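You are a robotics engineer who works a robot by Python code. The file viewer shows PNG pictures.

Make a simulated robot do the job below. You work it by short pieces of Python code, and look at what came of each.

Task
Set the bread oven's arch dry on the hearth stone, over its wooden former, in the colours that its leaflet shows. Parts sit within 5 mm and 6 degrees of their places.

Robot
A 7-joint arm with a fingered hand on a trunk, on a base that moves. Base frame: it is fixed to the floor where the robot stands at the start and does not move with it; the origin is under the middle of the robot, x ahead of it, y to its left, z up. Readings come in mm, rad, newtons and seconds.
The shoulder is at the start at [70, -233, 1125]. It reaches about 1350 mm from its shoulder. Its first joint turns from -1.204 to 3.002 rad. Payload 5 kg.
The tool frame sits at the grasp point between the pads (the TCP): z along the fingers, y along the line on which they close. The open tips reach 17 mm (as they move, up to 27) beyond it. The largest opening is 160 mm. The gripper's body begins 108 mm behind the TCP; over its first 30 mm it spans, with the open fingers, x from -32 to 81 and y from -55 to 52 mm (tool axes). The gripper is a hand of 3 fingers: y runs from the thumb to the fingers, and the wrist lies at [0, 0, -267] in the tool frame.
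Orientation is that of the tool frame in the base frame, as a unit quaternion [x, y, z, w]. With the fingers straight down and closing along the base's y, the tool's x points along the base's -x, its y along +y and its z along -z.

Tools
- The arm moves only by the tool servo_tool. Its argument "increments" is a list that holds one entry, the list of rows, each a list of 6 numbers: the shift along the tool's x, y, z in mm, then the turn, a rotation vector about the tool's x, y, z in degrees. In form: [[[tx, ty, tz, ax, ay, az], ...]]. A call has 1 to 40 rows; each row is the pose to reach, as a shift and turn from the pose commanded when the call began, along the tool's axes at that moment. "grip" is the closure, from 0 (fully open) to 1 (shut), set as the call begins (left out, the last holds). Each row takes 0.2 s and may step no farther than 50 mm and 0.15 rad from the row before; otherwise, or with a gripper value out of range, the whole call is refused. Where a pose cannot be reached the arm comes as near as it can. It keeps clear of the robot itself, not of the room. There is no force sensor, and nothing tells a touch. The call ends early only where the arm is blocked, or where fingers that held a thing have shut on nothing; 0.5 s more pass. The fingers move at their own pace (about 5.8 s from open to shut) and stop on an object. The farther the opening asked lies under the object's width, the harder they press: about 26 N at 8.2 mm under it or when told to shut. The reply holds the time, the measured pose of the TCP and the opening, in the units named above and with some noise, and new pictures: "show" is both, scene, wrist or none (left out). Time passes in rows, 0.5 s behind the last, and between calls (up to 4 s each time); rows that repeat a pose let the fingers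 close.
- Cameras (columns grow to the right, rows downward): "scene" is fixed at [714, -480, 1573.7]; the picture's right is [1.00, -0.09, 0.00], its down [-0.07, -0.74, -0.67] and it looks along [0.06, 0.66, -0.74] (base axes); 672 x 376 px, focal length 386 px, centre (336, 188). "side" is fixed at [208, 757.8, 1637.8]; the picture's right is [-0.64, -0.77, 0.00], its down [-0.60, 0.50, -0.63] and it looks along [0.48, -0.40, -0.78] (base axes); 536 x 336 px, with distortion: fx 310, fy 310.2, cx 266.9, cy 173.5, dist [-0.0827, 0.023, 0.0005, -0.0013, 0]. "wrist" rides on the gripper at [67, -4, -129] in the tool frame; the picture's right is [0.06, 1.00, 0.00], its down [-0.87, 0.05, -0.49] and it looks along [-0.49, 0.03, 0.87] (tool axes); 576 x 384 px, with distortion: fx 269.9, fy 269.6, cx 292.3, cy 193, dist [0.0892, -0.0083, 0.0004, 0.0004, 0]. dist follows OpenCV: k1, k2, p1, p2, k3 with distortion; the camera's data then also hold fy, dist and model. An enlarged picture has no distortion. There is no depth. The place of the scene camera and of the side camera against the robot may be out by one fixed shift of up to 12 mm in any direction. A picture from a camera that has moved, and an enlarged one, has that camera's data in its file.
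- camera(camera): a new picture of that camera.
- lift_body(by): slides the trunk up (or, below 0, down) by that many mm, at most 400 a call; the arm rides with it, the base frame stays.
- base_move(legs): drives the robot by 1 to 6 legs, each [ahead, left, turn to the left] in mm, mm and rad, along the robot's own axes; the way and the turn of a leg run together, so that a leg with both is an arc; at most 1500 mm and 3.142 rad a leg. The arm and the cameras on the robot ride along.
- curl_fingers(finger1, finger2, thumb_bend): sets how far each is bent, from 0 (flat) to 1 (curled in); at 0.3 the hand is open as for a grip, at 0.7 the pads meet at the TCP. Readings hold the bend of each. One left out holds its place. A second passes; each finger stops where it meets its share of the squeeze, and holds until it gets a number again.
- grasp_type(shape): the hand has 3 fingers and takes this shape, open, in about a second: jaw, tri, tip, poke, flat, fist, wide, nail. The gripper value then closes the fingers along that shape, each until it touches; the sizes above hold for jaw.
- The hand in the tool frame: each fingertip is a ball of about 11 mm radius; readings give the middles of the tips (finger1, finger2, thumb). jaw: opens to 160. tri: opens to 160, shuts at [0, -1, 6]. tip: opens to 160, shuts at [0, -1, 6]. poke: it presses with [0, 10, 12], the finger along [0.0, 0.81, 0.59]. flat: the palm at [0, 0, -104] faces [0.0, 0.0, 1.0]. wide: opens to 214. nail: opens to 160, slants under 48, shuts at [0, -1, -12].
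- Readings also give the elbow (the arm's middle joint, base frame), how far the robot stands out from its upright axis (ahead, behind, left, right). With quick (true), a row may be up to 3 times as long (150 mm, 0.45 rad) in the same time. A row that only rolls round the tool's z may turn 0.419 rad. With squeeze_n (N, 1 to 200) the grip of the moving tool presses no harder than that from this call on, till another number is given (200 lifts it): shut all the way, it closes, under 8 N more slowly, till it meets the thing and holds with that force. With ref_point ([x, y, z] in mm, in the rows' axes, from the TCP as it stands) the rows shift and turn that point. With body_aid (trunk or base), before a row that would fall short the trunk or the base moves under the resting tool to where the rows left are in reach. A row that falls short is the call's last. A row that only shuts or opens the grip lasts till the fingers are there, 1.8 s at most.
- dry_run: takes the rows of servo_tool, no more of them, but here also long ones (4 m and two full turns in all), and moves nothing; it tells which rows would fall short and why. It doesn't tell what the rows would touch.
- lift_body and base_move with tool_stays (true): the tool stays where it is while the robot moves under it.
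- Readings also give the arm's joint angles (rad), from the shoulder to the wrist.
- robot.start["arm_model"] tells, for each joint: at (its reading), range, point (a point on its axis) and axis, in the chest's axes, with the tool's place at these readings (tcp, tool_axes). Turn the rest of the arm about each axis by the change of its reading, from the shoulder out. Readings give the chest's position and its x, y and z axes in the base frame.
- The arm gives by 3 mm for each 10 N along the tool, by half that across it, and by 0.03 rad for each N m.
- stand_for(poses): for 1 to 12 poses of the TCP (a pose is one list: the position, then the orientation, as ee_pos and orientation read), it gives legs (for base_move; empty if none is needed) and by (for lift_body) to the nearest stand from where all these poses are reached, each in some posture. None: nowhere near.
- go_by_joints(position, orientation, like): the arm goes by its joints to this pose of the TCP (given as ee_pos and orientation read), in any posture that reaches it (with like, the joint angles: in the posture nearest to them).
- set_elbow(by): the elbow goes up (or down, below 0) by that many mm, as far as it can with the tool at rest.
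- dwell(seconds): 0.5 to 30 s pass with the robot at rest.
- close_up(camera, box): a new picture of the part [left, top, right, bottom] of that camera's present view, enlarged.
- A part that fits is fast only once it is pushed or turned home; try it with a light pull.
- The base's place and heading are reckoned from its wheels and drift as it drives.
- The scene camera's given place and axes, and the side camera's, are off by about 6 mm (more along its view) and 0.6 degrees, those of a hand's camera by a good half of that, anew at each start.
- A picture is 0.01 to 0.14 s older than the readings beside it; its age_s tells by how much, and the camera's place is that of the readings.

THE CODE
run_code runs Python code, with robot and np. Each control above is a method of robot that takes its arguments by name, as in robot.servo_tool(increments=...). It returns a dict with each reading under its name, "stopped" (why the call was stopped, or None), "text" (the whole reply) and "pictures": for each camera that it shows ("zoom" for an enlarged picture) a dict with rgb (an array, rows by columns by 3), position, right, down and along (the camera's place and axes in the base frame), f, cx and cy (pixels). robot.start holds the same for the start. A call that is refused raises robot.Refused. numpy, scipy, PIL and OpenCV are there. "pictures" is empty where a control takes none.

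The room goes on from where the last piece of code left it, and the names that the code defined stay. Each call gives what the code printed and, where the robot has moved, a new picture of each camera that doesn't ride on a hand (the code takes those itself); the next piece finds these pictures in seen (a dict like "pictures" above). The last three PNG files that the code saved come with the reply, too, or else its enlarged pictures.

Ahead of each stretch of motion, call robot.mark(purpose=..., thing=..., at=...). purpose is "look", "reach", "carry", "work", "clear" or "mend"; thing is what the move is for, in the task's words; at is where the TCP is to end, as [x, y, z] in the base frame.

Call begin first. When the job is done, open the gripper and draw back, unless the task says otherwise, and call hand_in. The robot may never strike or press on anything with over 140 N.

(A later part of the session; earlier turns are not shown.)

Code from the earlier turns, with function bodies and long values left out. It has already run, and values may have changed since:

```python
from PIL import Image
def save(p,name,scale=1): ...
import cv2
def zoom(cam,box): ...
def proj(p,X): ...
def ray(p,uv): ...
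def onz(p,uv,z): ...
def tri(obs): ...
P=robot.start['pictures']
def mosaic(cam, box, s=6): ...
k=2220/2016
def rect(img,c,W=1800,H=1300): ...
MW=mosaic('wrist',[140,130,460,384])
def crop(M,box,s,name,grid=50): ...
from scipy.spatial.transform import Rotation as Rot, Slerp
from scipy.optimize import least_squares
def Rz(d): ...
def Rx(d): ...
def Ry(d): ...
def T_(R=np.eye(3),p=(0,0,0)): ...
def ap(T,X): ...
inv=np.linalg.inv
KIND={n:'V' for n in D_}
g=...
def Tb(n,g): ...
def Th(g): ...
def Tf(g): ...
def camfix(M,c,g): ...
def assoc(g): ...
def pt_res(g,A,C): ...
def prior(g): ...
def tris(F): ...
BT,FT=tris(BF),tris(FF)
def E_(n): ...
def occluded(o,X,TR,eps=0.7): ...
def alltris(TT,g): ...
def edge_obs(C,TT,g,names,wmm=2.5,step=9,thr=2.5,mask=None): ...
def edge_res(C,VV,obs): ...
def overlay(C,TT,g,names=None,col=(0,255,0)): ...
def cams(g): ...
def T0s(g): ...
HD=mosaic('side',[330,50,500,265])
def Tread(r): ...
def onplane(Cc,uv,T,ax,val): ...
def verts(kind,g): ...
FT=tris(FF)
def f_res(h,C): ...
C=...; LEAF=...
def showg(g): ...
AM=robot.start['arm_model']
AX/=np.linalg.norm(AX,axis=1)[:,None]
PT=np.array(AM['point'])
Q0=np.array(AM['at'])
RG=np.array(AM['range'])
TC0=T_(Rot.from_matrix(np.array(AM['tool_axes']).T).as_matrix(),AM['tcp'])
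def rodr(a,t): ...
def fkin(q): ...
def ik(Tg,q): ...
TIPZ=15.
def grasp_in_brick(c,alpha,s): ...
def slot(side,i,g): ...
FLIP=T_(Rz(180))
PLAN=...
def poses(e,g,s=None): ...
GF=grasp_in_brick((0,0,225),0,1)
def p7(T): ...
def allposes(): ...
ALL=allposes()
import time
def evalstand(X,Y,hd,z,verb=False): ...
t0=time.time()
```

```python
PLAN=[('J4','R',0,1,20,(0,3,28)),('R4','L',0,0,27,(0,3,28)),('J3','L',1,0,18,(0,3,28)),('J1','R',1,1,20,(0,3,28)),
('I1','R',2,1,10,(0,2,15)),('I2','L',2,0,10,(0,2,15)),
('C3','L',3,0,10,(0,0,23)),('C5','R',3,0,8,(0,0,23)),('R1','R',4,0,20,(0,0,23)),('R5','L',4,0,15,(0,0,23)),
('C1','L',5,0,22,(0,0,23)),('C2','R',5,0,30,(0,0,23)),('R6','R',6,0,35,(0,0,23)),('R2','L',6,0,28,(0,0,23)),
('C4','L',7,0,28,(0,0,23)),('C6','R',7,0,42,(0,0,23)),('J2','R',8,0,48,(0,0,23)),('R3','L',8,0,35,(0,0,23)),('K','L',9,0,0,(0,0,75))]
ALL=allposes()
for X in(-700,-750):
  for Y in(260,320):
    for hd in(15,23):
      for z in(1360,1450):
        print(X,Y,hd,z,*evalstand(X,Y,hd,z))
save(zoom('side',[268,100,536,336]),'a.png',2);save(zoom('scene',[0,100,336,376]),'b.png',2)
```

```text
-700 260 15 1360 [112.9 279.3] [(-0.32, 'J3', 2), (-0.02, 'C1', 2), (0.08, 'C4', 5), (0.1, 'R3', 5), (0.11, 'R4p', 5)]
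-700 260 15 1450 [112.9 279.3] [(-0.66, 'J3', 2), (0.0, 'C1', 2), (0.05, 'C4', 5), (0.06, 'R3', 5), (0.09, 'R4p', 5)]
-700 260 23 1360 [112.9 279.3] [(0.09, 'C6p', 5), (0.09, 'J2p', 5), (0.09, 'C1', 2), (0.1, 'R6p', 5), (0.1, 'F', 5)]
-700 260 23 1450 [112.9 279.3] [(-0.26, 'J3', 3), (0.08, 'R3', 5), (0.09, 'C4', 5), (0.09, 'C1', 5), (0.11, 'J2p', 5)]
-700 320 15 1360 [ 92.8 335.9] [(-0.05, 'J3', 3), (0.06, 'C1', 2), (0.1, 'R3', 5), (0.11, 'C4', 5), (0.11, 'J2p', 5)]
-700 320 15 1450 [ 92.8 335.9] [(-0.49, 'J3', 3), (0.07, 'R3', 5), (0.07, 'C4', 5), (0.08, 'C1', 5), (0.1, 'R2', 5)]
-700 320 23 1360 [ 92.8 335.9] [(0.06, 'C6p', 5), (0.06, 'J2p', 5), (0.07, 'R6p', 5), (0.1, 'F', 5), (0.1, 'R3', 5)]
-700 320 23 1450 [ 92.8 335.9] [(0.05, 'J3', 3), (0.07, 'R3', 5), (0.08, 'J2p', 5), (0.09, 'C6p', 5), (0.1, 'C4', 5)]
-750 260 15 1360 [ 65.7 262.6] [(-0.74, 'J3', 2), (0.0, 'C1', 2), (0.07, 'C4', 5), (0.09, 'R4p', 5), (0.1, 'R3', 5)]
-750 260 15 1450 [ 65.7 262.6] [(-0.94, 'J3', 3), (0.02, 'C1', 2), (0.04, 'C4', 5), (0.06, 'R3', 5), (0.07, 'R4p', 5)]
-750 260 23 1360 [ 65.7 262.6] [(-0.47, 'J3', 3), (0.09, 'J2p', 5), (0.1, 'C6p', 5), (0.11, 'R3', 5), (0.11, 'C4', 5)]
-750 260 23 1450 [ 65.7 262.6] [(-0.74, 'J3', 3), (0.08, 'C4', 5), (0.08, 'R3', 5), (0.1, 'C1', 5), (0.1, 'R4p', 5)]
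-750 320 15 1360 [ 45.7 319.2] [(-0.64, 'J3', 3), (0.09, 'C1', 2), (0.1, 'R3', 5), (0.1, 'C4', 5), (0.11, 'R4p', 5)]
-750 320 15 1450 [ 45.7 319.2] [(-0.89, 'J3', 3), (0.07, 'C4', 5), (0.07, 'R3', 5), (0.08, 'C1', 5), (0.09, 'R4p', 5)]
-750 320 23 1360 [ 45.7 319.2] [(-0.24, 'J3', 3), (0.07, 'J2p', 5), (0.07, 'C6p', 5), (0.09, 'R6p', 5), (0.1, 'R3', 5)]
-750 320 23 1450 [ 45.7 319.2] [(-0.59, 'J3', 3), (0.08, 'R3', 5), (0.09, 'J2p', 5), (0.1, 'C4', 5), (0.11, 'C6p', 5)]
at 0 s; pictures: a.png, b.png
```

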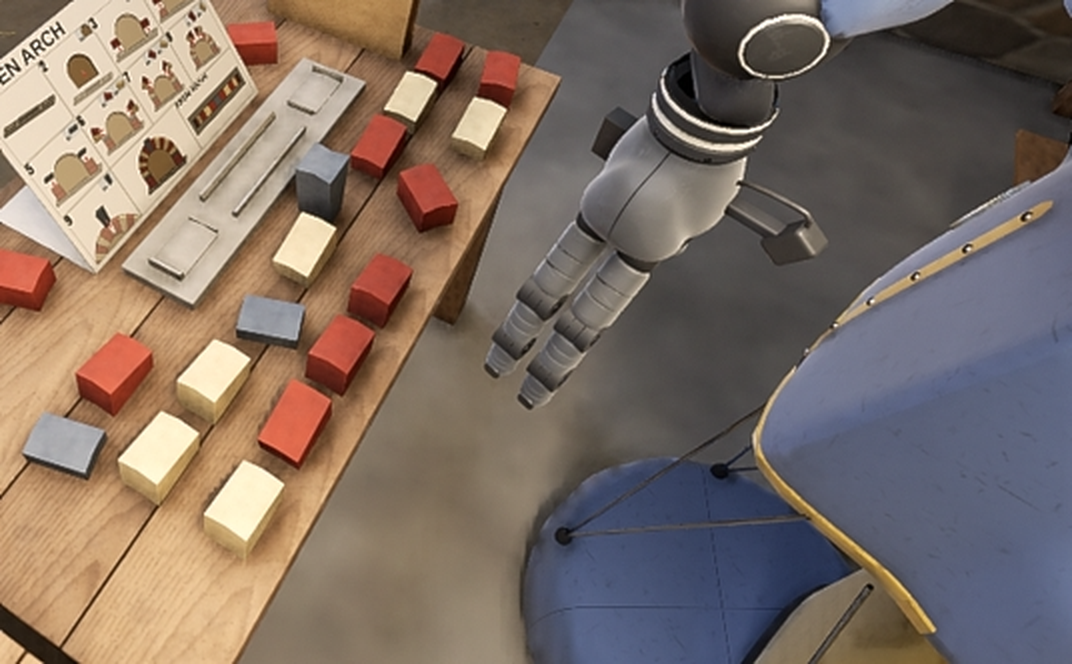

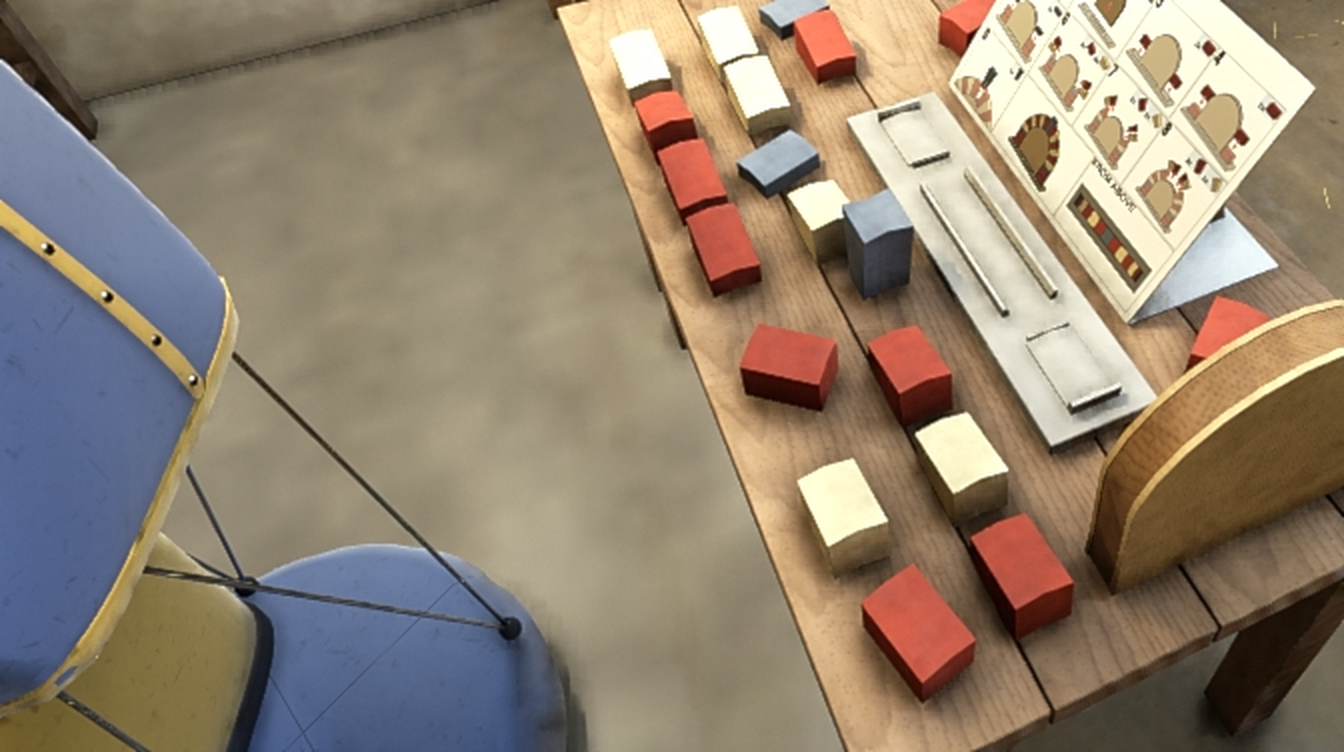

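```python
za=zoom('side',[268,100,536,336]);zb=zoom('scene',[0,100,336,376])
print(tri([(za,(360,235)),(zb,(255,314))]),tri([(za,(281.5,268)),(zb,(123,292))]))
for z in(50,200):
    print(onz(zb,np.array([(565,700),(540,630),(480,570),(400,545),(320,555)])/2,z));print(onz(za,np.array([(525,600),(545,520),(600,475),(670,458),(730,465)])/2,z))
print('chest',tri([(za,(377,220)),(zb,(114,142))]))
Cc=camfix(HD,'D',g);T0=Tread(robot.start)
for y in(0,-20): print(onplane(Cc,[(340,615),(374,538),(403,516),(448,543),(880,820),(760,877),(850,858),(830,778)],T0,1,y))
```

```text
(array([224. ,  -8.3, 442.2]), [np.float64(90.57176397461447), np.float64(90.57176397461446)]) (array([129.4, 134.6, 441.1]), [np.float64(121.02482179493046), np.float64(121.02482179493029)])
[[ 271.9   63.7   50. ]
 [ 222.6  167.1   50. ]
 [ 118.5  268.7   50. ]
 [ -11.9  321.1   50. ]
 [-130.1  315.4   50. ]]
[[ 206.6  177.2   50. ]
 [ 273.7   37.    50. ]
 [ 259.9 -116.2   50. ]
 [ 191.6 -252.7   50. ]
 [ 107.2 -332.2   50. ]]
[[315.4  10.1 200. ]
 [271.  103.4 200. ]
 [177.1 195.  200. ]
 [ 59.6 242.2 200. ]
 [-47.  237.1 200. ]]
[[ 206.7  232.   200. ]
 [ 267.5  105.   200. ]
 [ 255.   -33.6  200. ]
 [ 193.2 -157.3  200. ]
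 [ 116.7 -229.3  200. ]]
chest (array([156. , 171.7, 846. ]), [np.float64(0.3961829283240233), np.float64(0.3961829283240126)])
[[ -50.1   -0.  -116.4]
 [ -50.     0.  -147.5]
 [ -45.1   -0.  -159.5]
 [ -31.2    0.  -160.1]
 [  87.1    0.  -160.2]
 [  75.5    0.  -124. ]
 [  87.7   -0.  -145.5]
 [  73.6    0.  -162.7]]
[[ -57.8  -20.   -96.3]
 [ -57.7  -20.  -129. ]
 [ -52.6  -20.  -141.6]
 [ -37.9  -20.  -142.1]
 [  86.4  -20.  -142.2]
 [  74.1  -20.  -104.2]
 [  87.   -20.  -126.8]
 [  72.2  -20.  -144.9]]
at 0 s; pictures: 109_zoom.png, 110_zoom.png
```

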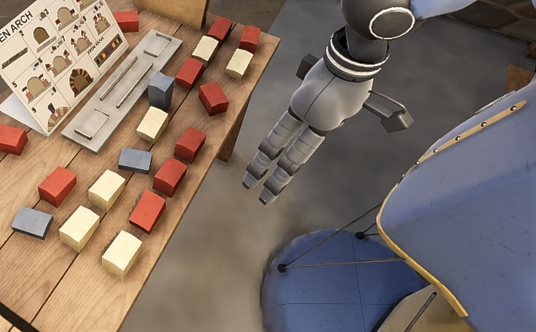

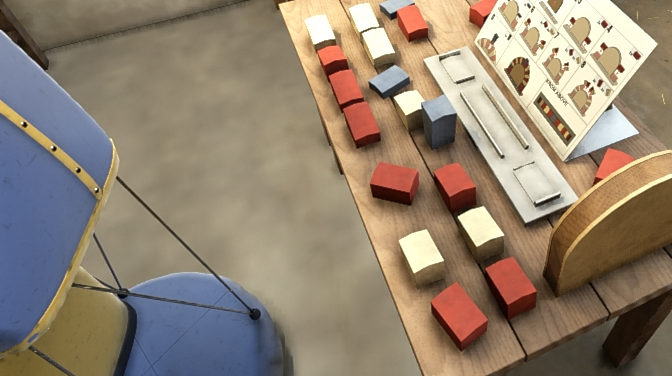

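```python
def dense(WP):
    # WP: list of (T, vmax of the segment that ends here, blend radius)
    Pq=[];q0=None
    for T,v,b in WP:
        q=Rot.from_matrix(T[:3,:3]).as_quat()
        if q0 is not None and q@q0<0: q=-q
        q0=q;Pq.append(np.r_[T[:3,3],q])
    out=[Pq[0]];vs=[WP[1][1]];cur=Pq[0]
    for i in range(1,len(WP)):
        b=WP[i][2] if i<len(WP)-1 else 0
        if b>0:
            f0=min(.5 if i>1 else .9,b/max(np.linalg.norm(Pq[i][:3]-Pq[i-1][:3]),1e-6));f1=min(.5 if i<len(WP)-2 else .9,b/max(np.linalg.norm(Pq[i][:3]-Pq[i+1][:3]),1e-6))
            a=Pq[i]+(Pq[i-1]-Pq[i])*f0;c=Pq[i]+(Pq[i+1]-Pq[i])*f1
        else: a=c=Pq[i]
        for t in np.linspace(0,1,81)[1:]: out.append(cur*(1-t)+a*t);vs.append(WP[i][1])
        if b>0:
            for t in np.linspace(0,1,41)[1:]: out.append(a*(1-t)**2+2*t*(1-t)*Pq[i]+t*t*c);vs.append(max(WP[i][1],WP[i+1][1]))
        cur=c
    out=np.array(out);out[:,3:]/=np.linalg.norm(out[:,3:],axis=1)[:,None]
    return out,np.array(vs,float)
def timed(WP,acc=14):
    X,v=dense(WP);R=Rot.from_quat(X[:,3:])
    ds=np.maximum(np.linalg.norm(np.diff(X[:,:3],axis=0),axis=1),(R[:-1].inv()*R[1:]).magnitude()*335)+1e-9
    v[0]=min(v[0],3);v[-1]=min(v[-1],1.5)
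    for i in range(1,len(v)): v[i]=min(v[i],np.sqrt(v[i-1]**2+2*acc*ds[i-1]))
    for i in range(len(v)-2,-1,-1): v[i]=min(v[i],np.sqrt(v[i+1]**2+2*acc*.7*ds[i]))
    t=np.r_[0,np.cumsum(ds/((v[1:]+v[:-1])/2))];N=int(np.ceil(t[-1]));tt=np.linspace(0,t[-1],N+1)[1:]
    Y=np.array([np.interp(tt,t,X[:,j]) for j in range(7)]).T
    return [T_(Rot.from_quat(y[3:]).as_matrix(),y[:3]) for y in Y]
def rows_of(Ts,T0):
    Ti=inv(T0);return [[float(v) for v in np.r_[(Ti@T)[:3,3],np.degrees(Rot.from_matrix((Ti@T)[:3,:3]).as_rotvec())]] for T in Ts]
def d6(T): return np.r_[T[:3,3],np.degrees(Rot.from_matrix(T[:3,:3]).as_rotvec())]
ST=dict(cmd=Tread(robot.start),r=robot.start)
def run(Ts,quiet=False,**kw):
    while Ts:
        part,Ts=Ts[:40],Ts[40:]
        r=robot.servo_tool(increments=[rows_of(part,ST['cmd'])],**kw);ST['r']=r;ST['cmd']=part[-1]
        e=d6(inv(ST['cmd'])@Tread(r))
        if not quiet: print('t',r['t'],'rows',len(part),'err',e,'w',r['gripper_width'])
        if r['stopped']: print(r['text']);raise RuntimeError(r['stopped'])
    return r
def path(*WP): return timed([(ST['cmd'],0,0)]+list(WP))
def mark(p,thing,T): robot.mark(purpose=p,thing=thing,at=[float(v) for v in T[:3,3]])
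def dry(Ts): return robot.dry_run(increments=[rows_of(Ts[:40],ST['cmd'])])['text'].split('\nfingertips')[0]
Tg=Tf(g)@GF
T1=T_(Tg[:3,:3],(700,150,1085))
Ts=path((T1,46,0));print(dry(Ts))
mark('reach','wooden former',Tg)
r=run(Ts,grip=0.47);print(r['text'])
W1=mosaic('wrist',[0,0,576,384],3);R1_=r
r=robot.lift_body(by=235,tool_stays=True);print(r['text'])
```

```text
every row is in reach
t 3.3 rows 14 err [ 0.6  0.  -1.   0.  -0.1 -0.1] w 84.4
t: 3.3
ee_pos: [699.4, 149.8, 1086.0]
orientation: [-0.171, 0.985, 0.0, 0.001]
gripper_width: 84.4
shape: jaw
bend: [0.49, 0.49, 0.49]
fingertips: [[14.4, 51.6, 6.0], [-15.7, 52.1, 6.4], [-0.2, -53.3, 5.6]]
joint angles: [2.377, 0.061, -2.009, 1.627, -1.145, 0.777, 1.211]
elbow: [472.1, -233.8, 1520.5]
joints allow a turn about the tool's z of: [1.92, -4.538]
trunk travel left (down, up): [-515.0, 425.0]
robot x, y, heading: [-0.2, -1.9, 0.001]
stands out: [753.0, 280.0, 280.0, 321.0]
chest position: [4.5, -1.9, 1125.0]
chest axes: [[1.0, -0.0001, -0.0042], [0.0001, 1.0, 0.0009], [0.0042, -0.0009, 1.0]]
t: 7.4
ee_pos: [699.4, 148.1, 1084.8]
orientation: [-0.17, 0.985, 0.001, 0.001]
gripper_width: 84.4
shape: jaw
bend: [0.49, 0.49, 0.49]
fingertips: [[14.4, 51.6, 6.0], [-15.7, 52.1, 6.4], [-0.2, -53.3, 5.6]]
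joint angles: [2.114, 0.04, -2.096, 1.749, -0.988, 0.442, 1.354]
elbow: [563.4, -225.8, 1634.1]
trunk travel left (down, up): [-750.0, 190.0]
robot x, y, heading: [-0.2, -1.9, 0.001]
stands out: [753.0, 280.0, 280.0, 321.0]
chest position: [5.8, -2.0, 1359.9]
chest axes: [[1.0, 0.0, -0.0047], [0.0, 1.0, 0.0013], [0.0047, -0.0013, 1.0]]
at 7 s; pictures: scene, side, 127_zoom.png, 128_zoom.png, 129_zoom.png
```

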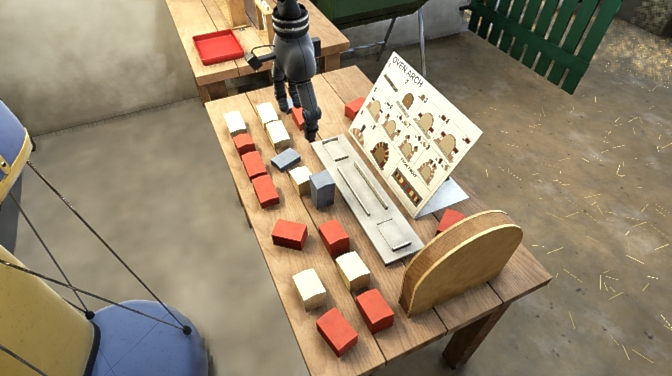

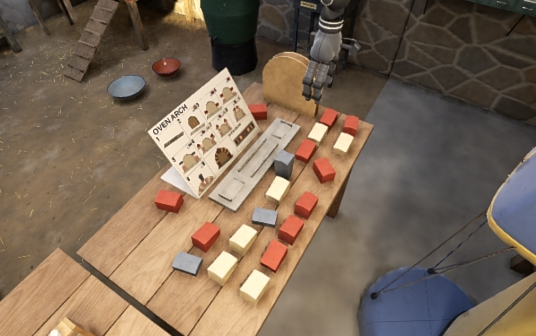

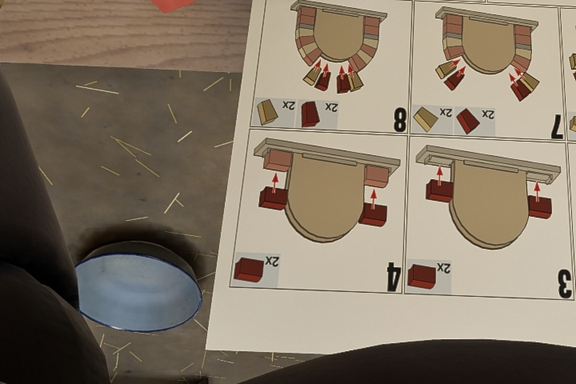

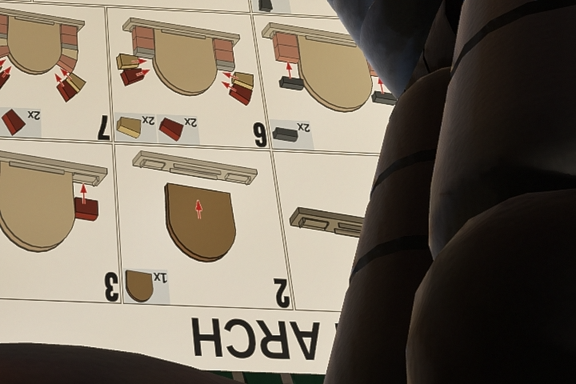

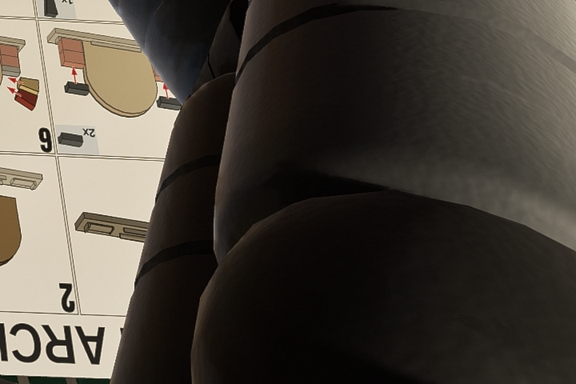

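```python
TIPZ=6.
r=robot.base_move(legs=[[155,286,0.384]],tool_stays=True);print(r['text']);ST['r']=r
print(robot.dry_run(increments=[[[0,0,0,0,0,0]]])['text'],ap(Tread(r),r['fingertips']))
W2=mosaic('wrist',[0,0,576,384],3);R2_=r
save(W2,'a.png',.7)
hs=zoom('scene',[220,0,370,150]);hd=zoom('side',[280,0,380,110]);save(hs,'b.png',2);save(hd,'c.png',2)
```

```text
t: 14.5
ee_pos: [699.4, 152.9, 1085.9]
orientation: [-0.171, 0.985, 0.002, -0.001]
gripper_width: 84.4
shape: jaw
bend: [0.49, 0.49, 0.49]
fingertips: [[14.4, 51.6, 6.0], [-15.7, 52.1, 6.4], [-0.2, -53.3, 5.6]]
joint angles: [2.496, 1.058, -2.478, 2.428, -1.23, 0.22, 1.25]
elbow: [615.8, -243.8, 1579.7]
trunk travel left (down, up): [-750.0, 190.0]
robot x, y, heading: [95.8, 312.3, 0.381]
stands out: [555.0, 280.0, 280.0, 813.0]
chest position: [103.5, 307.3, 1358.9]
chest axes: [[0.9279, 0.3727, -0.0031], [-0.3727, 0.9279, 0.005], [0.0047, -0.0035, 1.0]]
every row is in reach
fingertips at the last pose, as now bent (base frame): [[666.0, 197.0, 1081.0], [694.0, 207.0, 1081.0], [716.0, 102.0, 1082.0]] [[ 668.4  196.6 1080.1]
 [ 696.6  207.3 1079.7]
 [ 717.5  102.8 1080.1]]
at 15 s; pictures: scene, side, a.png, b.png, c.png
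```

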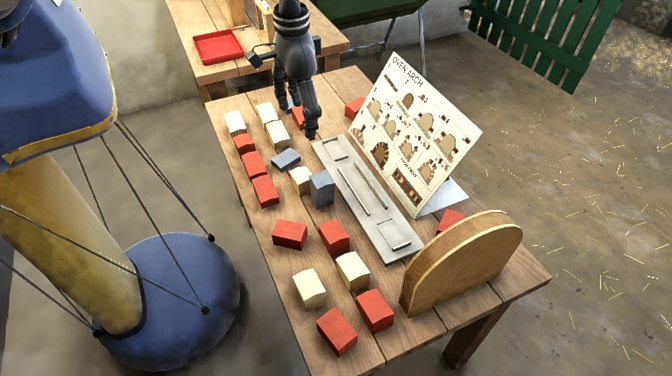

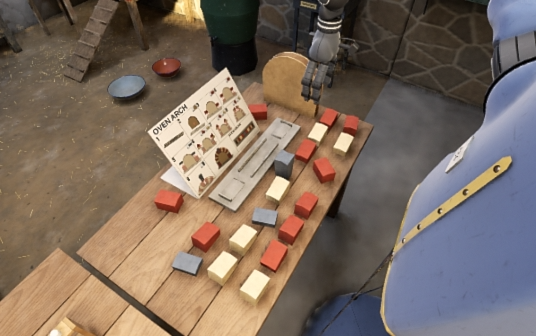

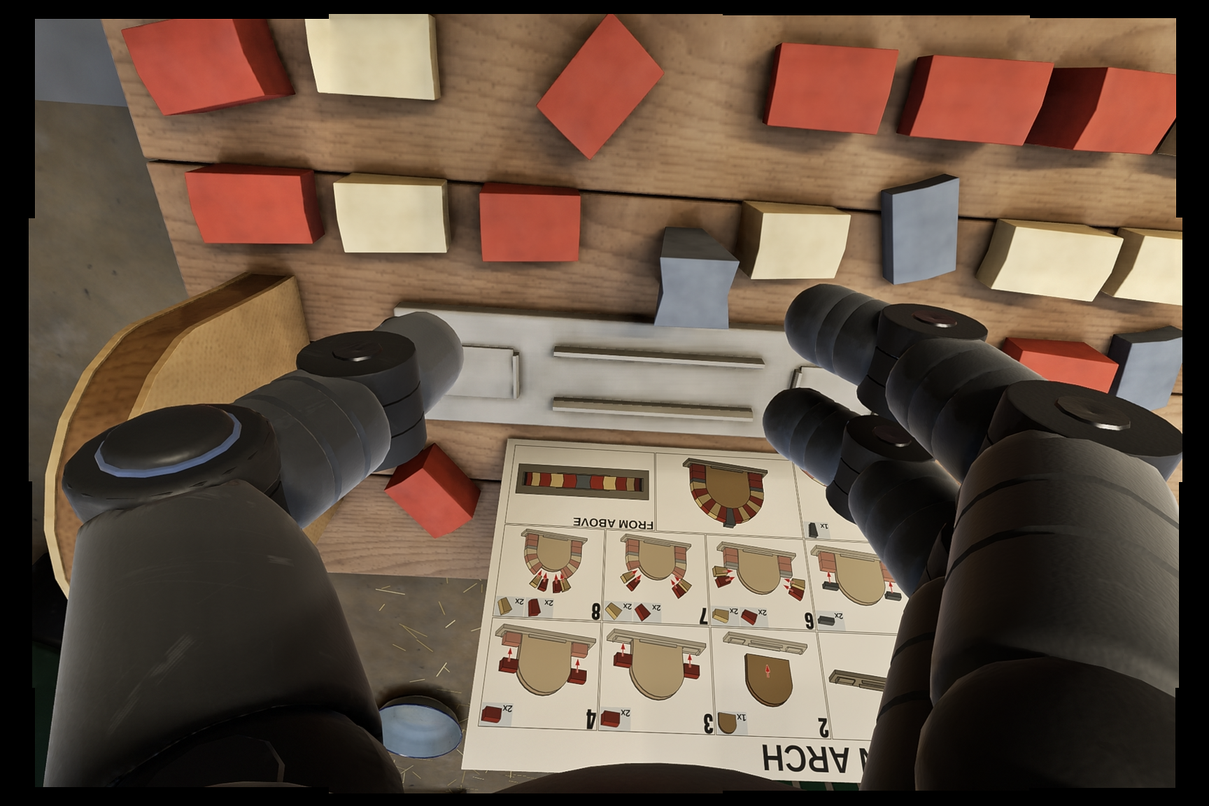

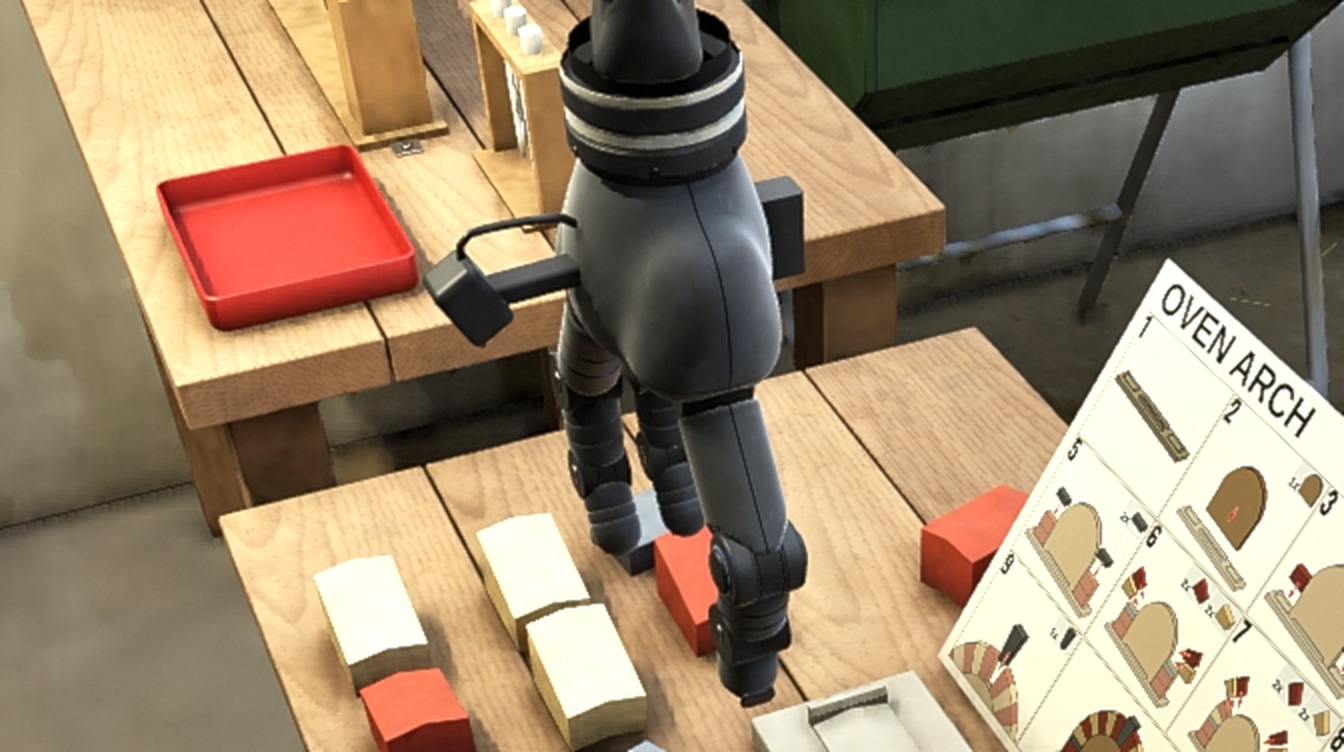

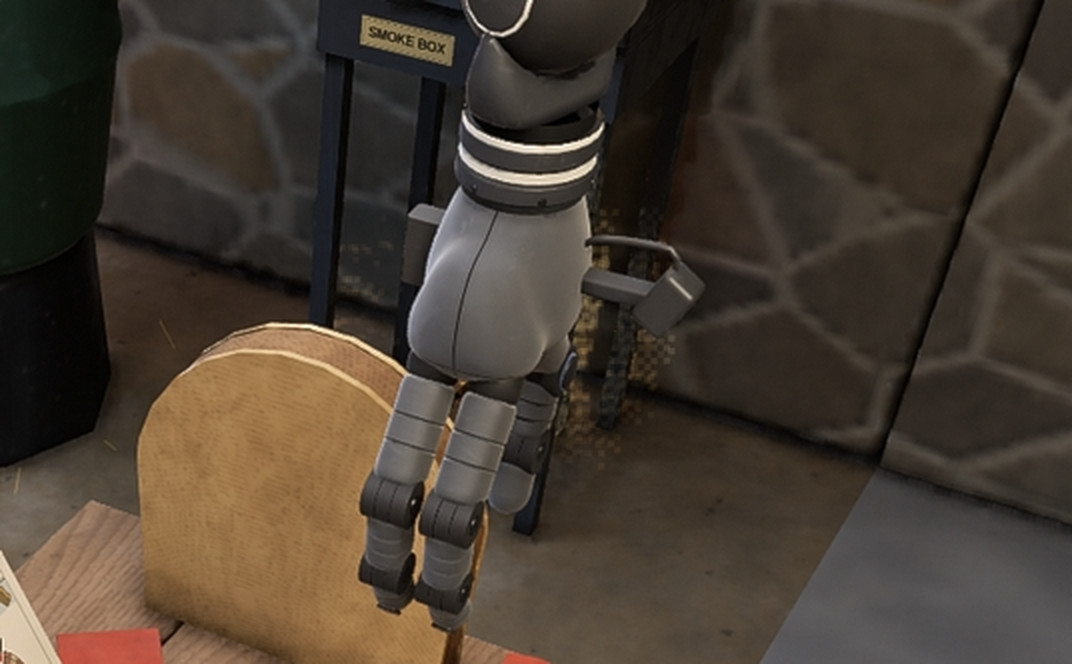

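```python
def Tcam(C):
    R=np.array([C['right'],C['down'],C['along']]).T;U,_,Vt=np.linalg.svd(R);return T_(U@Vt,C['position'])
def withT(C,T):
    o=dict(C);o['position']=T[:3,3].copy();o['right'],o['down'],o['along']=T[:3,:3].T;return o
def X6(x): return T_(Rot.from_rotvec(np.radians(x[3:6])).as_matrix(),x[:3])
for W,r in((MW,robot.start),(W1,R1_),(W2,R2_)): print('nominal hand-eye',d6(inv(Tread(r))@Tcam(W)))
T2=Tread(R2_)
print(onplane(W2,np.array([(1095,413),(935,319)])/.7,T2,0,28.5),onplane(W2,np.array([(168,437),(352,354)])/.7,T2,0,15),onplane(W2,np.array([(885,433)])/.7,T2,0,-2.5))
print(onplane(W2,np.array([(824,323)])/.7,T2,0,14.4),onplane(W2,np.array([(797,421)])/.7,T2,0,-15.7),onplane(W2,np.array([(425,349)])/.7,T2,0,-.2))
def hand_spheres(w,off=0):
    S=[];t=w/2+10.5
    for x,s,rr in((15,1,13.5),(-15,1,13.5),(0,-1,15)):
        tt=t+s*off
        ch=np.array([(tt,6,11.5),(tt*.82+20.5,-12,rr-.5),(tt*.45+48,-47,rr+1),(42,-104,rr+1)])
        for a,b,m in zip(ch[:-1],ch[1:],(3,5,7)):
            for u in np.linspace(0,1,m,endpoint=False):
                y,z,q=a*(1-u)+b*u;S.append((x,s*y,z,q))
    for z in(-122,-145,-170):
        for y in(-36,-12,12,36):
            for x in(-14,14): S.append((x,y*(1 if z>-150 else .7),z,21))
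    S+=[(0,0,-205,42),(0,0,-267,60),(72,-4,-136,19),(50,-4,-142,12),(-43,0,-130,14),(-43,0,-150,14)]
    return np.array(S)
def hand_mask(C,Tt,w,off=0,grow=1.15):
    S=hand_spheres(w,off);X=ap(Tt,S[:,:3]);m=np.zeros(C['rgb'].shape[:2],np.uint8);dep=(X-C['position'])@C['along']
    for x,d,rr in zip(X,dep,S[:,3]):
        if d>rr+12:
            u=proj(C,x);cv2.circle(m,(int(u[0]),int(u[1])),int(rr*grow*C['f']/d*np.sqrt(np.linalg.norm(x-C['position'])/d)),1,-1)
    return m>0
def fit_cam(W,Tc,TT,mask,names=None,ws=(7,3,1.5)):
    names=names or list(TT);VV={n:ap(TT[n],verts(KIND[n],g)) for n in names}
    for w in ws:
        ob=edge_obs(withT(W,Tc),TT,g,names,w,mask=mask)
        s=least_squares(lambda x:np.r_[edge_res(withT(W,Tc@X6(x)),VV,ob),x[:3]/20,x[3:]/3],np.zeros(6),loss='cauchy',f_scale=w/2);Tc=Tc@X6(s.x)
    return Tc,ob,(len(s.fun),round(float(np.median(abs(s.fun))),2))
HE0=inv(Tread(robot.start))@Tcam(MW)
TT=T0s(g);VIEWS=[]
for W,r in((MW,robot.start),(W1,R1_),(W2,R2_)):
    m=hand_mask(W,Tcam(W)@inv(HE0),r['gripper_width'])
    Tc,ob,q=fit_cam(W,Tcam(camfix(W,'W',g)),TT,m);VIEWS.append((W,r,Tc,ob))
    print(q,'shift',Tc[:3,3]-W['position'],'in cam',np.round(d6(inv(Tcam(W))@Tc),2).tolist())
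im=overlay(withT(W2,Tc),TT,g);im[m]=im[m]//2+[60,0,0];Image.fromarray(im).save('a.png')
```

```text
nominal hand-eye [  68.5   -4.4 -129.7  -23.6  -22.1   84.4]
nominal hand-eye [  67.7   -5.4 -129.4  -23.6  -22.    84.4]
nominal hand-eye [  67.    -4.3 -129.5  -23.6  -22.1   84.3]
[[ 28.5  71.2 -55.3]
 [ 28.5  66.1 -16.5]] [[ 15.  -70.6 -55. ]
 [ 15.  -55.6 -21.5]] [[ -2.5  66.5 -12.4]]
[[14.4 56.5 16. ]] [[-15.7  55.2  14. ]] [[ -0.2 -52.8  15.9]]
(632, 0.2) shift [-0.  -0.3  1.1] in cam [-0.32, 0.49, -0.99, -0.44, -0.04, 0.07]
(703, 0.17) shift [ 1.9 -0.3  0.5] in cam [-1.01, 1.64, 0.33, -0.3, -0.1, 0.08]
(707, 0.17) shift [ 1.5 -0.7  0.2] in cam [-1.27, 1.05, 0.32, -0.4, 0.05, -0.07]
at 15 s; pictures: a.png
```

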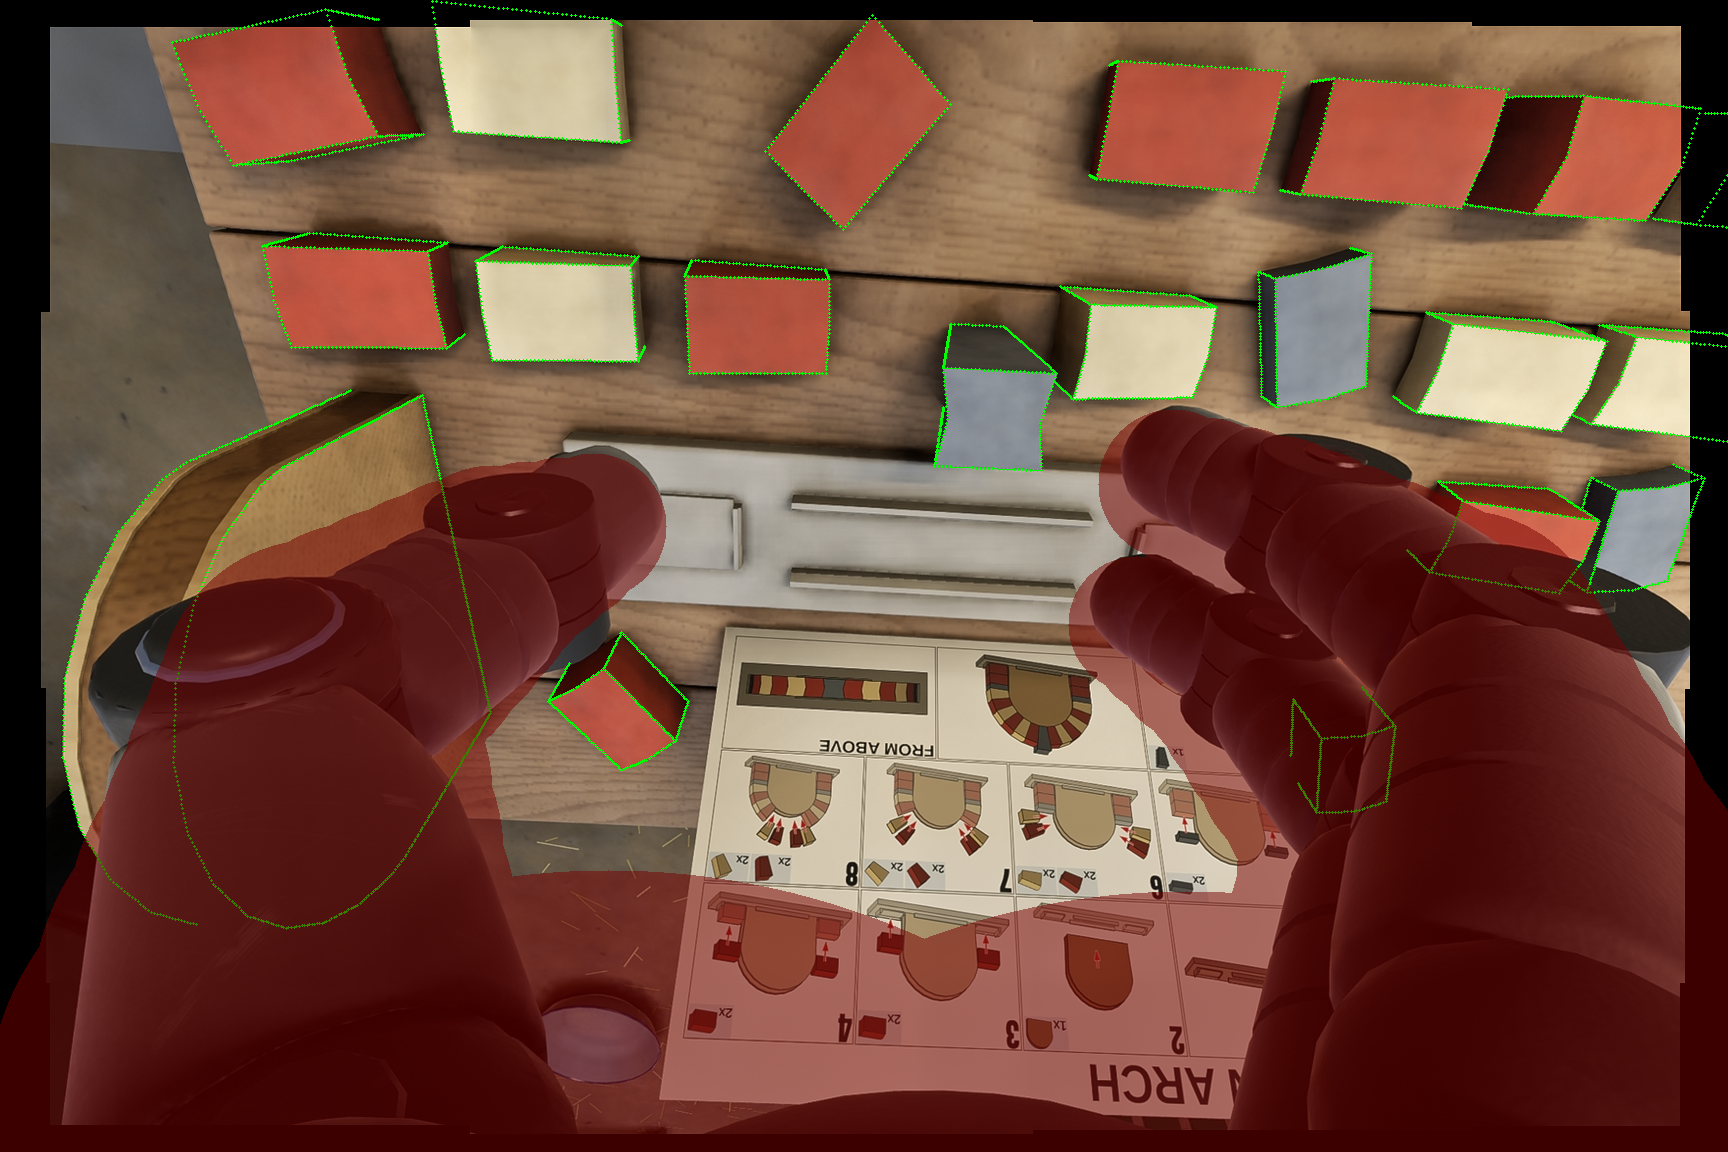

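```python
rng=np.random.default_rng(0)
def sync(n=10):
    A=[];B=[];ft=np.array(ST['r']['fingertips'])
    for i in range(n):
        d=rng.uniform(-120,120,3);q=robot.dry_run(increments=[[list(map(float,d))+[0,0,0]]])
        kk=[x for x in q if x.startswith('fingertips')]
        if kk and 'every row' in q['text']: A+=list(ft+d);B+=q[kk[0]]
    A=np.array(A);B=np.array(B);R,_=Rot.align_vectors(B-B.mean(0),A-A.mean(0));T=T_(R.as_matrix(),B.mean(0)-R.apply(A.mean(0)))
    return T,np.abs(ap(T,A)-B).max(),len(A)
Tc_,e,n_=sync();print(d6(inv(ST['cmd'])@Tc_),d6(inv(Tread(ST['r']))@Tc_),e,n_)
ST['cmd']=Tc_
def hand_spheres(w,off=0):
    S=[];t=w/2+10.5
    for x,s,rr in((15,1,13.5),(-15,1,13.5),(0,-1,15)):
        tt=t+s*off
        ch=np.array([(tt,8,11.5),(tt*.8+21,-18,rr-.5),(tt*.45+48,-55,rr+1),(42,-104,rr+1)])
        for a,b,m in zip(ch[:-1],ch[1:],(3,5,7)):
            for u in np.linspace(0,1,m,endpoint=False):
                y,z,q=a*(1-u)+b*u;S.append((x,s*y,z,q))
    for z in(-125,-145,-170):
        for y in(-36,-12,12,36):
            for x in(-14,14): S.append((x,y*(1 if z>-150 else .7),z,21))
    S+=[(0,0,-205,42),(0,0,-267,60),(72,-4,-136,19),(50,-4,-142,12),(-43,0,-135,14),(-43,0,-155,14)]
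    return np.array(S)
GF=grasp_in_brick((0,0,210),0,1);Tg=Tf(g)@GF
def up(T,h): return T_(p=(0,0,h))@T
Ts=path((up(Tg,135),46,55),(Tg,22,0));print(dry(Ts))
mark('reach','wooden former',Tg)
r=run(Ts);print(r['text'])
W3=mosaic('wrist',[0,0,576,384],3);R3_=r
im=overlay(camfix(W3,'W',g),TT,g);Image.fromarray(im).resize((1152,768)).save('a.png')
def zoom_at(c,X,s=6):
    cam={'S':'scene','D':'side'}[c];p=P[cam];H,W=p['rgb'].shape[:2];u=proj(p,X);w,h=int(round(W/s)),int(round(H/s))
    x=int(np.clip(u[0]-w/2,0,W-w));y=int(np.clip(u[1]-h/2,0,H-h))
    return camfix(zoom(cam,[x,y,x+w,y+h]),c,g)
def hcat(ims,h=None):
    h=h or max(i.shape[0] for i in ims);return np.concatenate([cv2.resize(i,(int(i.shape[1]*h/i.shape[0]),h),interpolation=cv2.INTER_AREA if h<i.shape[0] else cv2.INTER_CUBIC) for i in ims],1)
def tipdraw(Cc,im,T,r):
    for t in ap(T,r['fingertips']):
        u=proj(Cc,t);rr=11*Cc['f']/((t-Cc['position'])@Cc['along']);cv2.circle(im,(int(round(u[0])),int(round(u[1]))),int(rr),(0,255,255),1)
    return im
ims=[]
for c in 'SD':
    Z=zoom_at(c,Tg[:3,3],4);ims.append(tipdraw(Z,overlay(Z,TT,g),Tread(r),r))
Image.fromarray(hcat(ims,500)).save('b.png')
```

```text
[ 1.6  3.2 -2.5 -0.1  0.  -0.3] [ 2.   0.3 -1.6  0.1 -0.1 -0.1] 0.8026364151588723 21
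every row is in reach
t 19.0 rows 17 err [-1.  -1.8 -0.  -0.2 -0.  -0.1] w 84.8
t: 19.0
ee_pos: [1035.2, -61.1, 912.2]
orientation: [-0.171, 0.985, 0.002, 0.0]
gripper_width: 84.8
shape: jaw
bend: [0.49, 0.49, 0.49]
fingertips: [[14.4, 51.6, 6.0], [-15.7, 52.1, 6.4], [0.0, -55.2, 4.9]]
joint angles: [1.878, 1.147, -2.22, 1.457, -1.216, 0.161, 0.335]
elbow: [671.2, -246.7, 1414.6]
joints allow a turn about the tool's z of: [2.618, -3.316]
trunk travel left (down, up): [-750.0, 190.0]
robot x, y, heading: [95.8, 312.2, 0.381]
stands out: [786.0, 280.0, 280.0, 828.0]
chest position: [104.8, 308.3, 1360.4]
chest axes: [[0.928, 0.3727, -0.0038], [-0.3727, 0.9279, 0.0062], [0.0058, -0.0043, 1.0]]
at 19 s; pictures: scene, side, a.png, b.png
```

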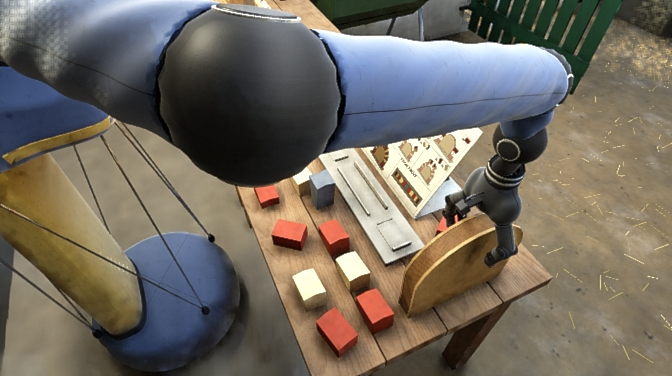

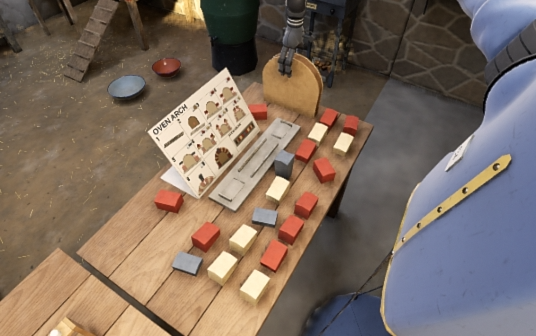

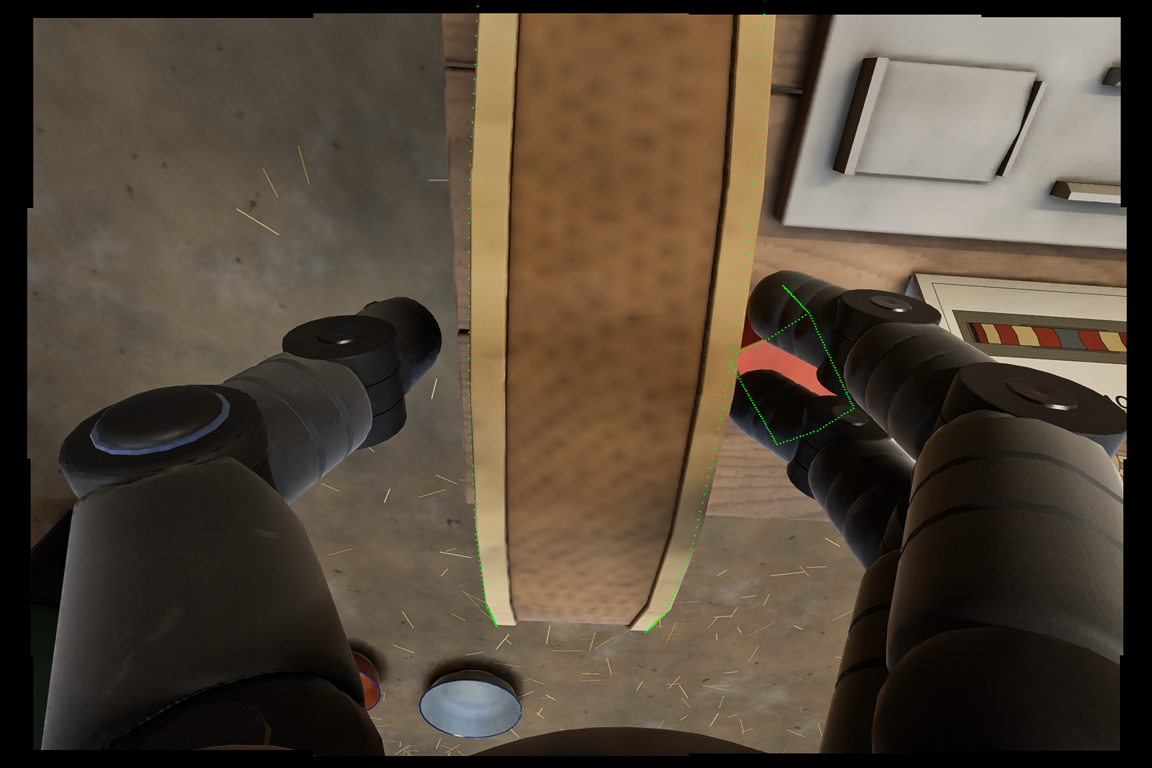

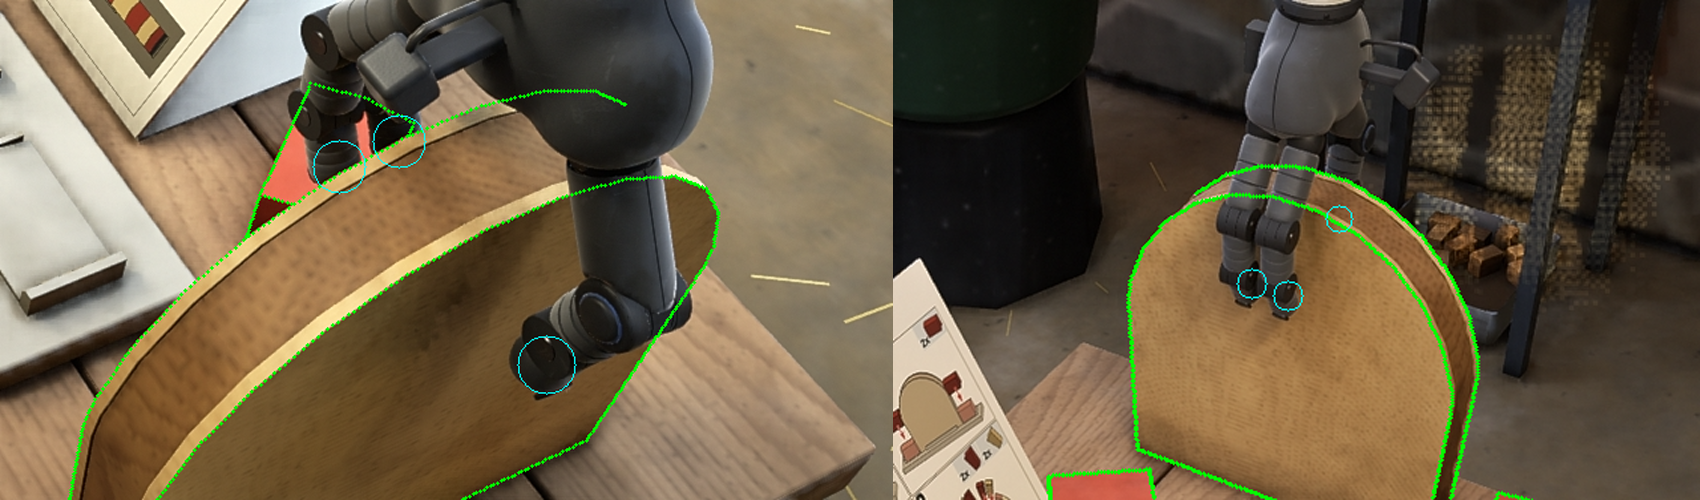

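```python
from scipy.spatial import cKDTree
def surf(TR,d=4):
    out=[]
    for a,b,c in TR:
        m=max(1,int(max(np.linalg.norm(b-a),np.linalg.norm(c-a),np.linalg.norm(c-b))/d))
        u,v=np.meshgrid(np.arange(m+1),np.arange(m+1));ok=u+v<=m
        out.append(a+np.outer(u[ok]/m,b-a)+np.outer(v[ok]/m,c-a))
    X=np.concatenate(out);return X[np.unique(np.round(X/(d*.7)),axis=0,return_index=True)[1]]
SP={kd:surf(verts(kd,g)[FT if kd=='F' else BT],3) for kd in 'JIVKF'};KD={kd:cKDTree(v) for kd,v in SP.items()}
def boxp(x0,x1,y0,y1,z):
    return np.array([(x,y,z) for x in np.linspace(x0,x1,int((x1-x0)/3)+2) for y in np.linspace(y0,y1,int((y1-y0)/3)+2)])
hp=np.concatenate([boxp(-62,62,-252,252,0),boxp(24,32,-100,100,13.4),boxp(-32,-24,-100,100,13.4),boxp(-27,27,222,230,15.3),boxp(-27,27,-230,-222,15.3)])
KD['hearth']=cKDTree(ap(Th(g),hp));KD['leaf']=cKDTree(surf(LEAF[[[0,1,2],[0,2,3]]],3))
def clearance(Ts,w,held=None,G=None,skip=(),tail=0,head=0,lim=15):
    S=hand_spheres(w);res={}
    Td=[]
    for a,b in zip(Ts[:-1],Ts[1:]):
        x=d6(inv(a)@b);Td+=[a@X6(x*u) for u in(0,.33,.67)]
    Td.append(Ts[-1])
    X=np.concatenate([ap(T,S[:,:3]) for T in Td]);rr=np.tile(S[:,3],len(Td));sets=[('hand',X,rr)]
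    if held:
        pts=np.r_[SP[KIND[held]][::23],verts(KIND[held],g)]
        L=[ap(T@inv(G),pts) for T in Td if np.linalg.norm(T[:3,3]-Td[0][:3,3])>=head and np.linalg.norm(T[:3,3]-Td[-1][:3,3])>=tail]
        if L: sets.append(('held',np.concatenate(L),0))
    for nm,X,rr in sets:
        res[nm,'table']=(X[:,2]-rr).min()-g['zt']
        for o in('hearth','leaf'): res[nm,o]=(KD[o].query(X,distance_upper_bound=90 if nm=='hand' else 30)[0]-rr).min()
        for n,T in TT.items():
            if n==held or n in skip: continue
            res[nm,n]=(KD[KIND[n]].query(ap(inv(T),X),distance_upper_bound=90 if nm=='hand' else 30)[0]-rr).min()
    return {a+'-'+b:round(float(v),1) for (a,b),v in sorted(res.items(),key=lambda x:x[1]) if v<lim}
H=Th(g)
Tp=H@FLIP@GF
def fp(X,Y,z,a): return H@T_(Rz(a),(X,Y,z))@GF
carryF=path((up(Tg,90),22,45),(fp(5,-270,68,165),34,60),(fp(0,-120,62,180),34,50),(up(Tp,55),30,30),(up(Tp,23),12,0))
print(len(carryF),dry(carryF),clearance([Tg]+carryF,46,'F',GF,head=25,lim=30))
r=run([ST['cmd']],grip=1.0);print(r['text'])
```

```text
26 every row is in reach {'held-hearth': 9.7}
t 21.3 rows 1 err [ 0.4 -1.1  1.2 -0.2  0.1 -0.1] w 40.5
t: 21.3
ee_pos: [1033.7, -60.9, 911.0]
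orientation: [-0.171, 0.985, 0.002, -0.001]
gripper_width: 40.5
shape: jaw
bend: [0.6, 0.6, 0.6]
fingertips: [[14.9, 30.7, 6.4], [-15.2, 30.8, 6.7], [-0.4, -30.5, 4.7]]
joint angles: [1.878, 1.147, -2.22, 1.456, -1.215, 0.162, 0.335]
elbow: [668.8, -244.6, 1417.6]
joints allow a turn about the tool's z of: [2.618, -3.316]
trunk travel left (down, up): [-750.0, 190.0]
robot x, y, heading: [95.8, 312.2, 0.381]
stands out: [787.0, 280.0, 280.0, 829.0]
chest position: [105.1, 308.2, 1360.3]
chest axes: [[0.928, 0.3727, -0.004], [-0.3726, 0.928, 0.0064], [0.006, -0.0044, 1.0]]
at 21 s; pictures: scene, side
```

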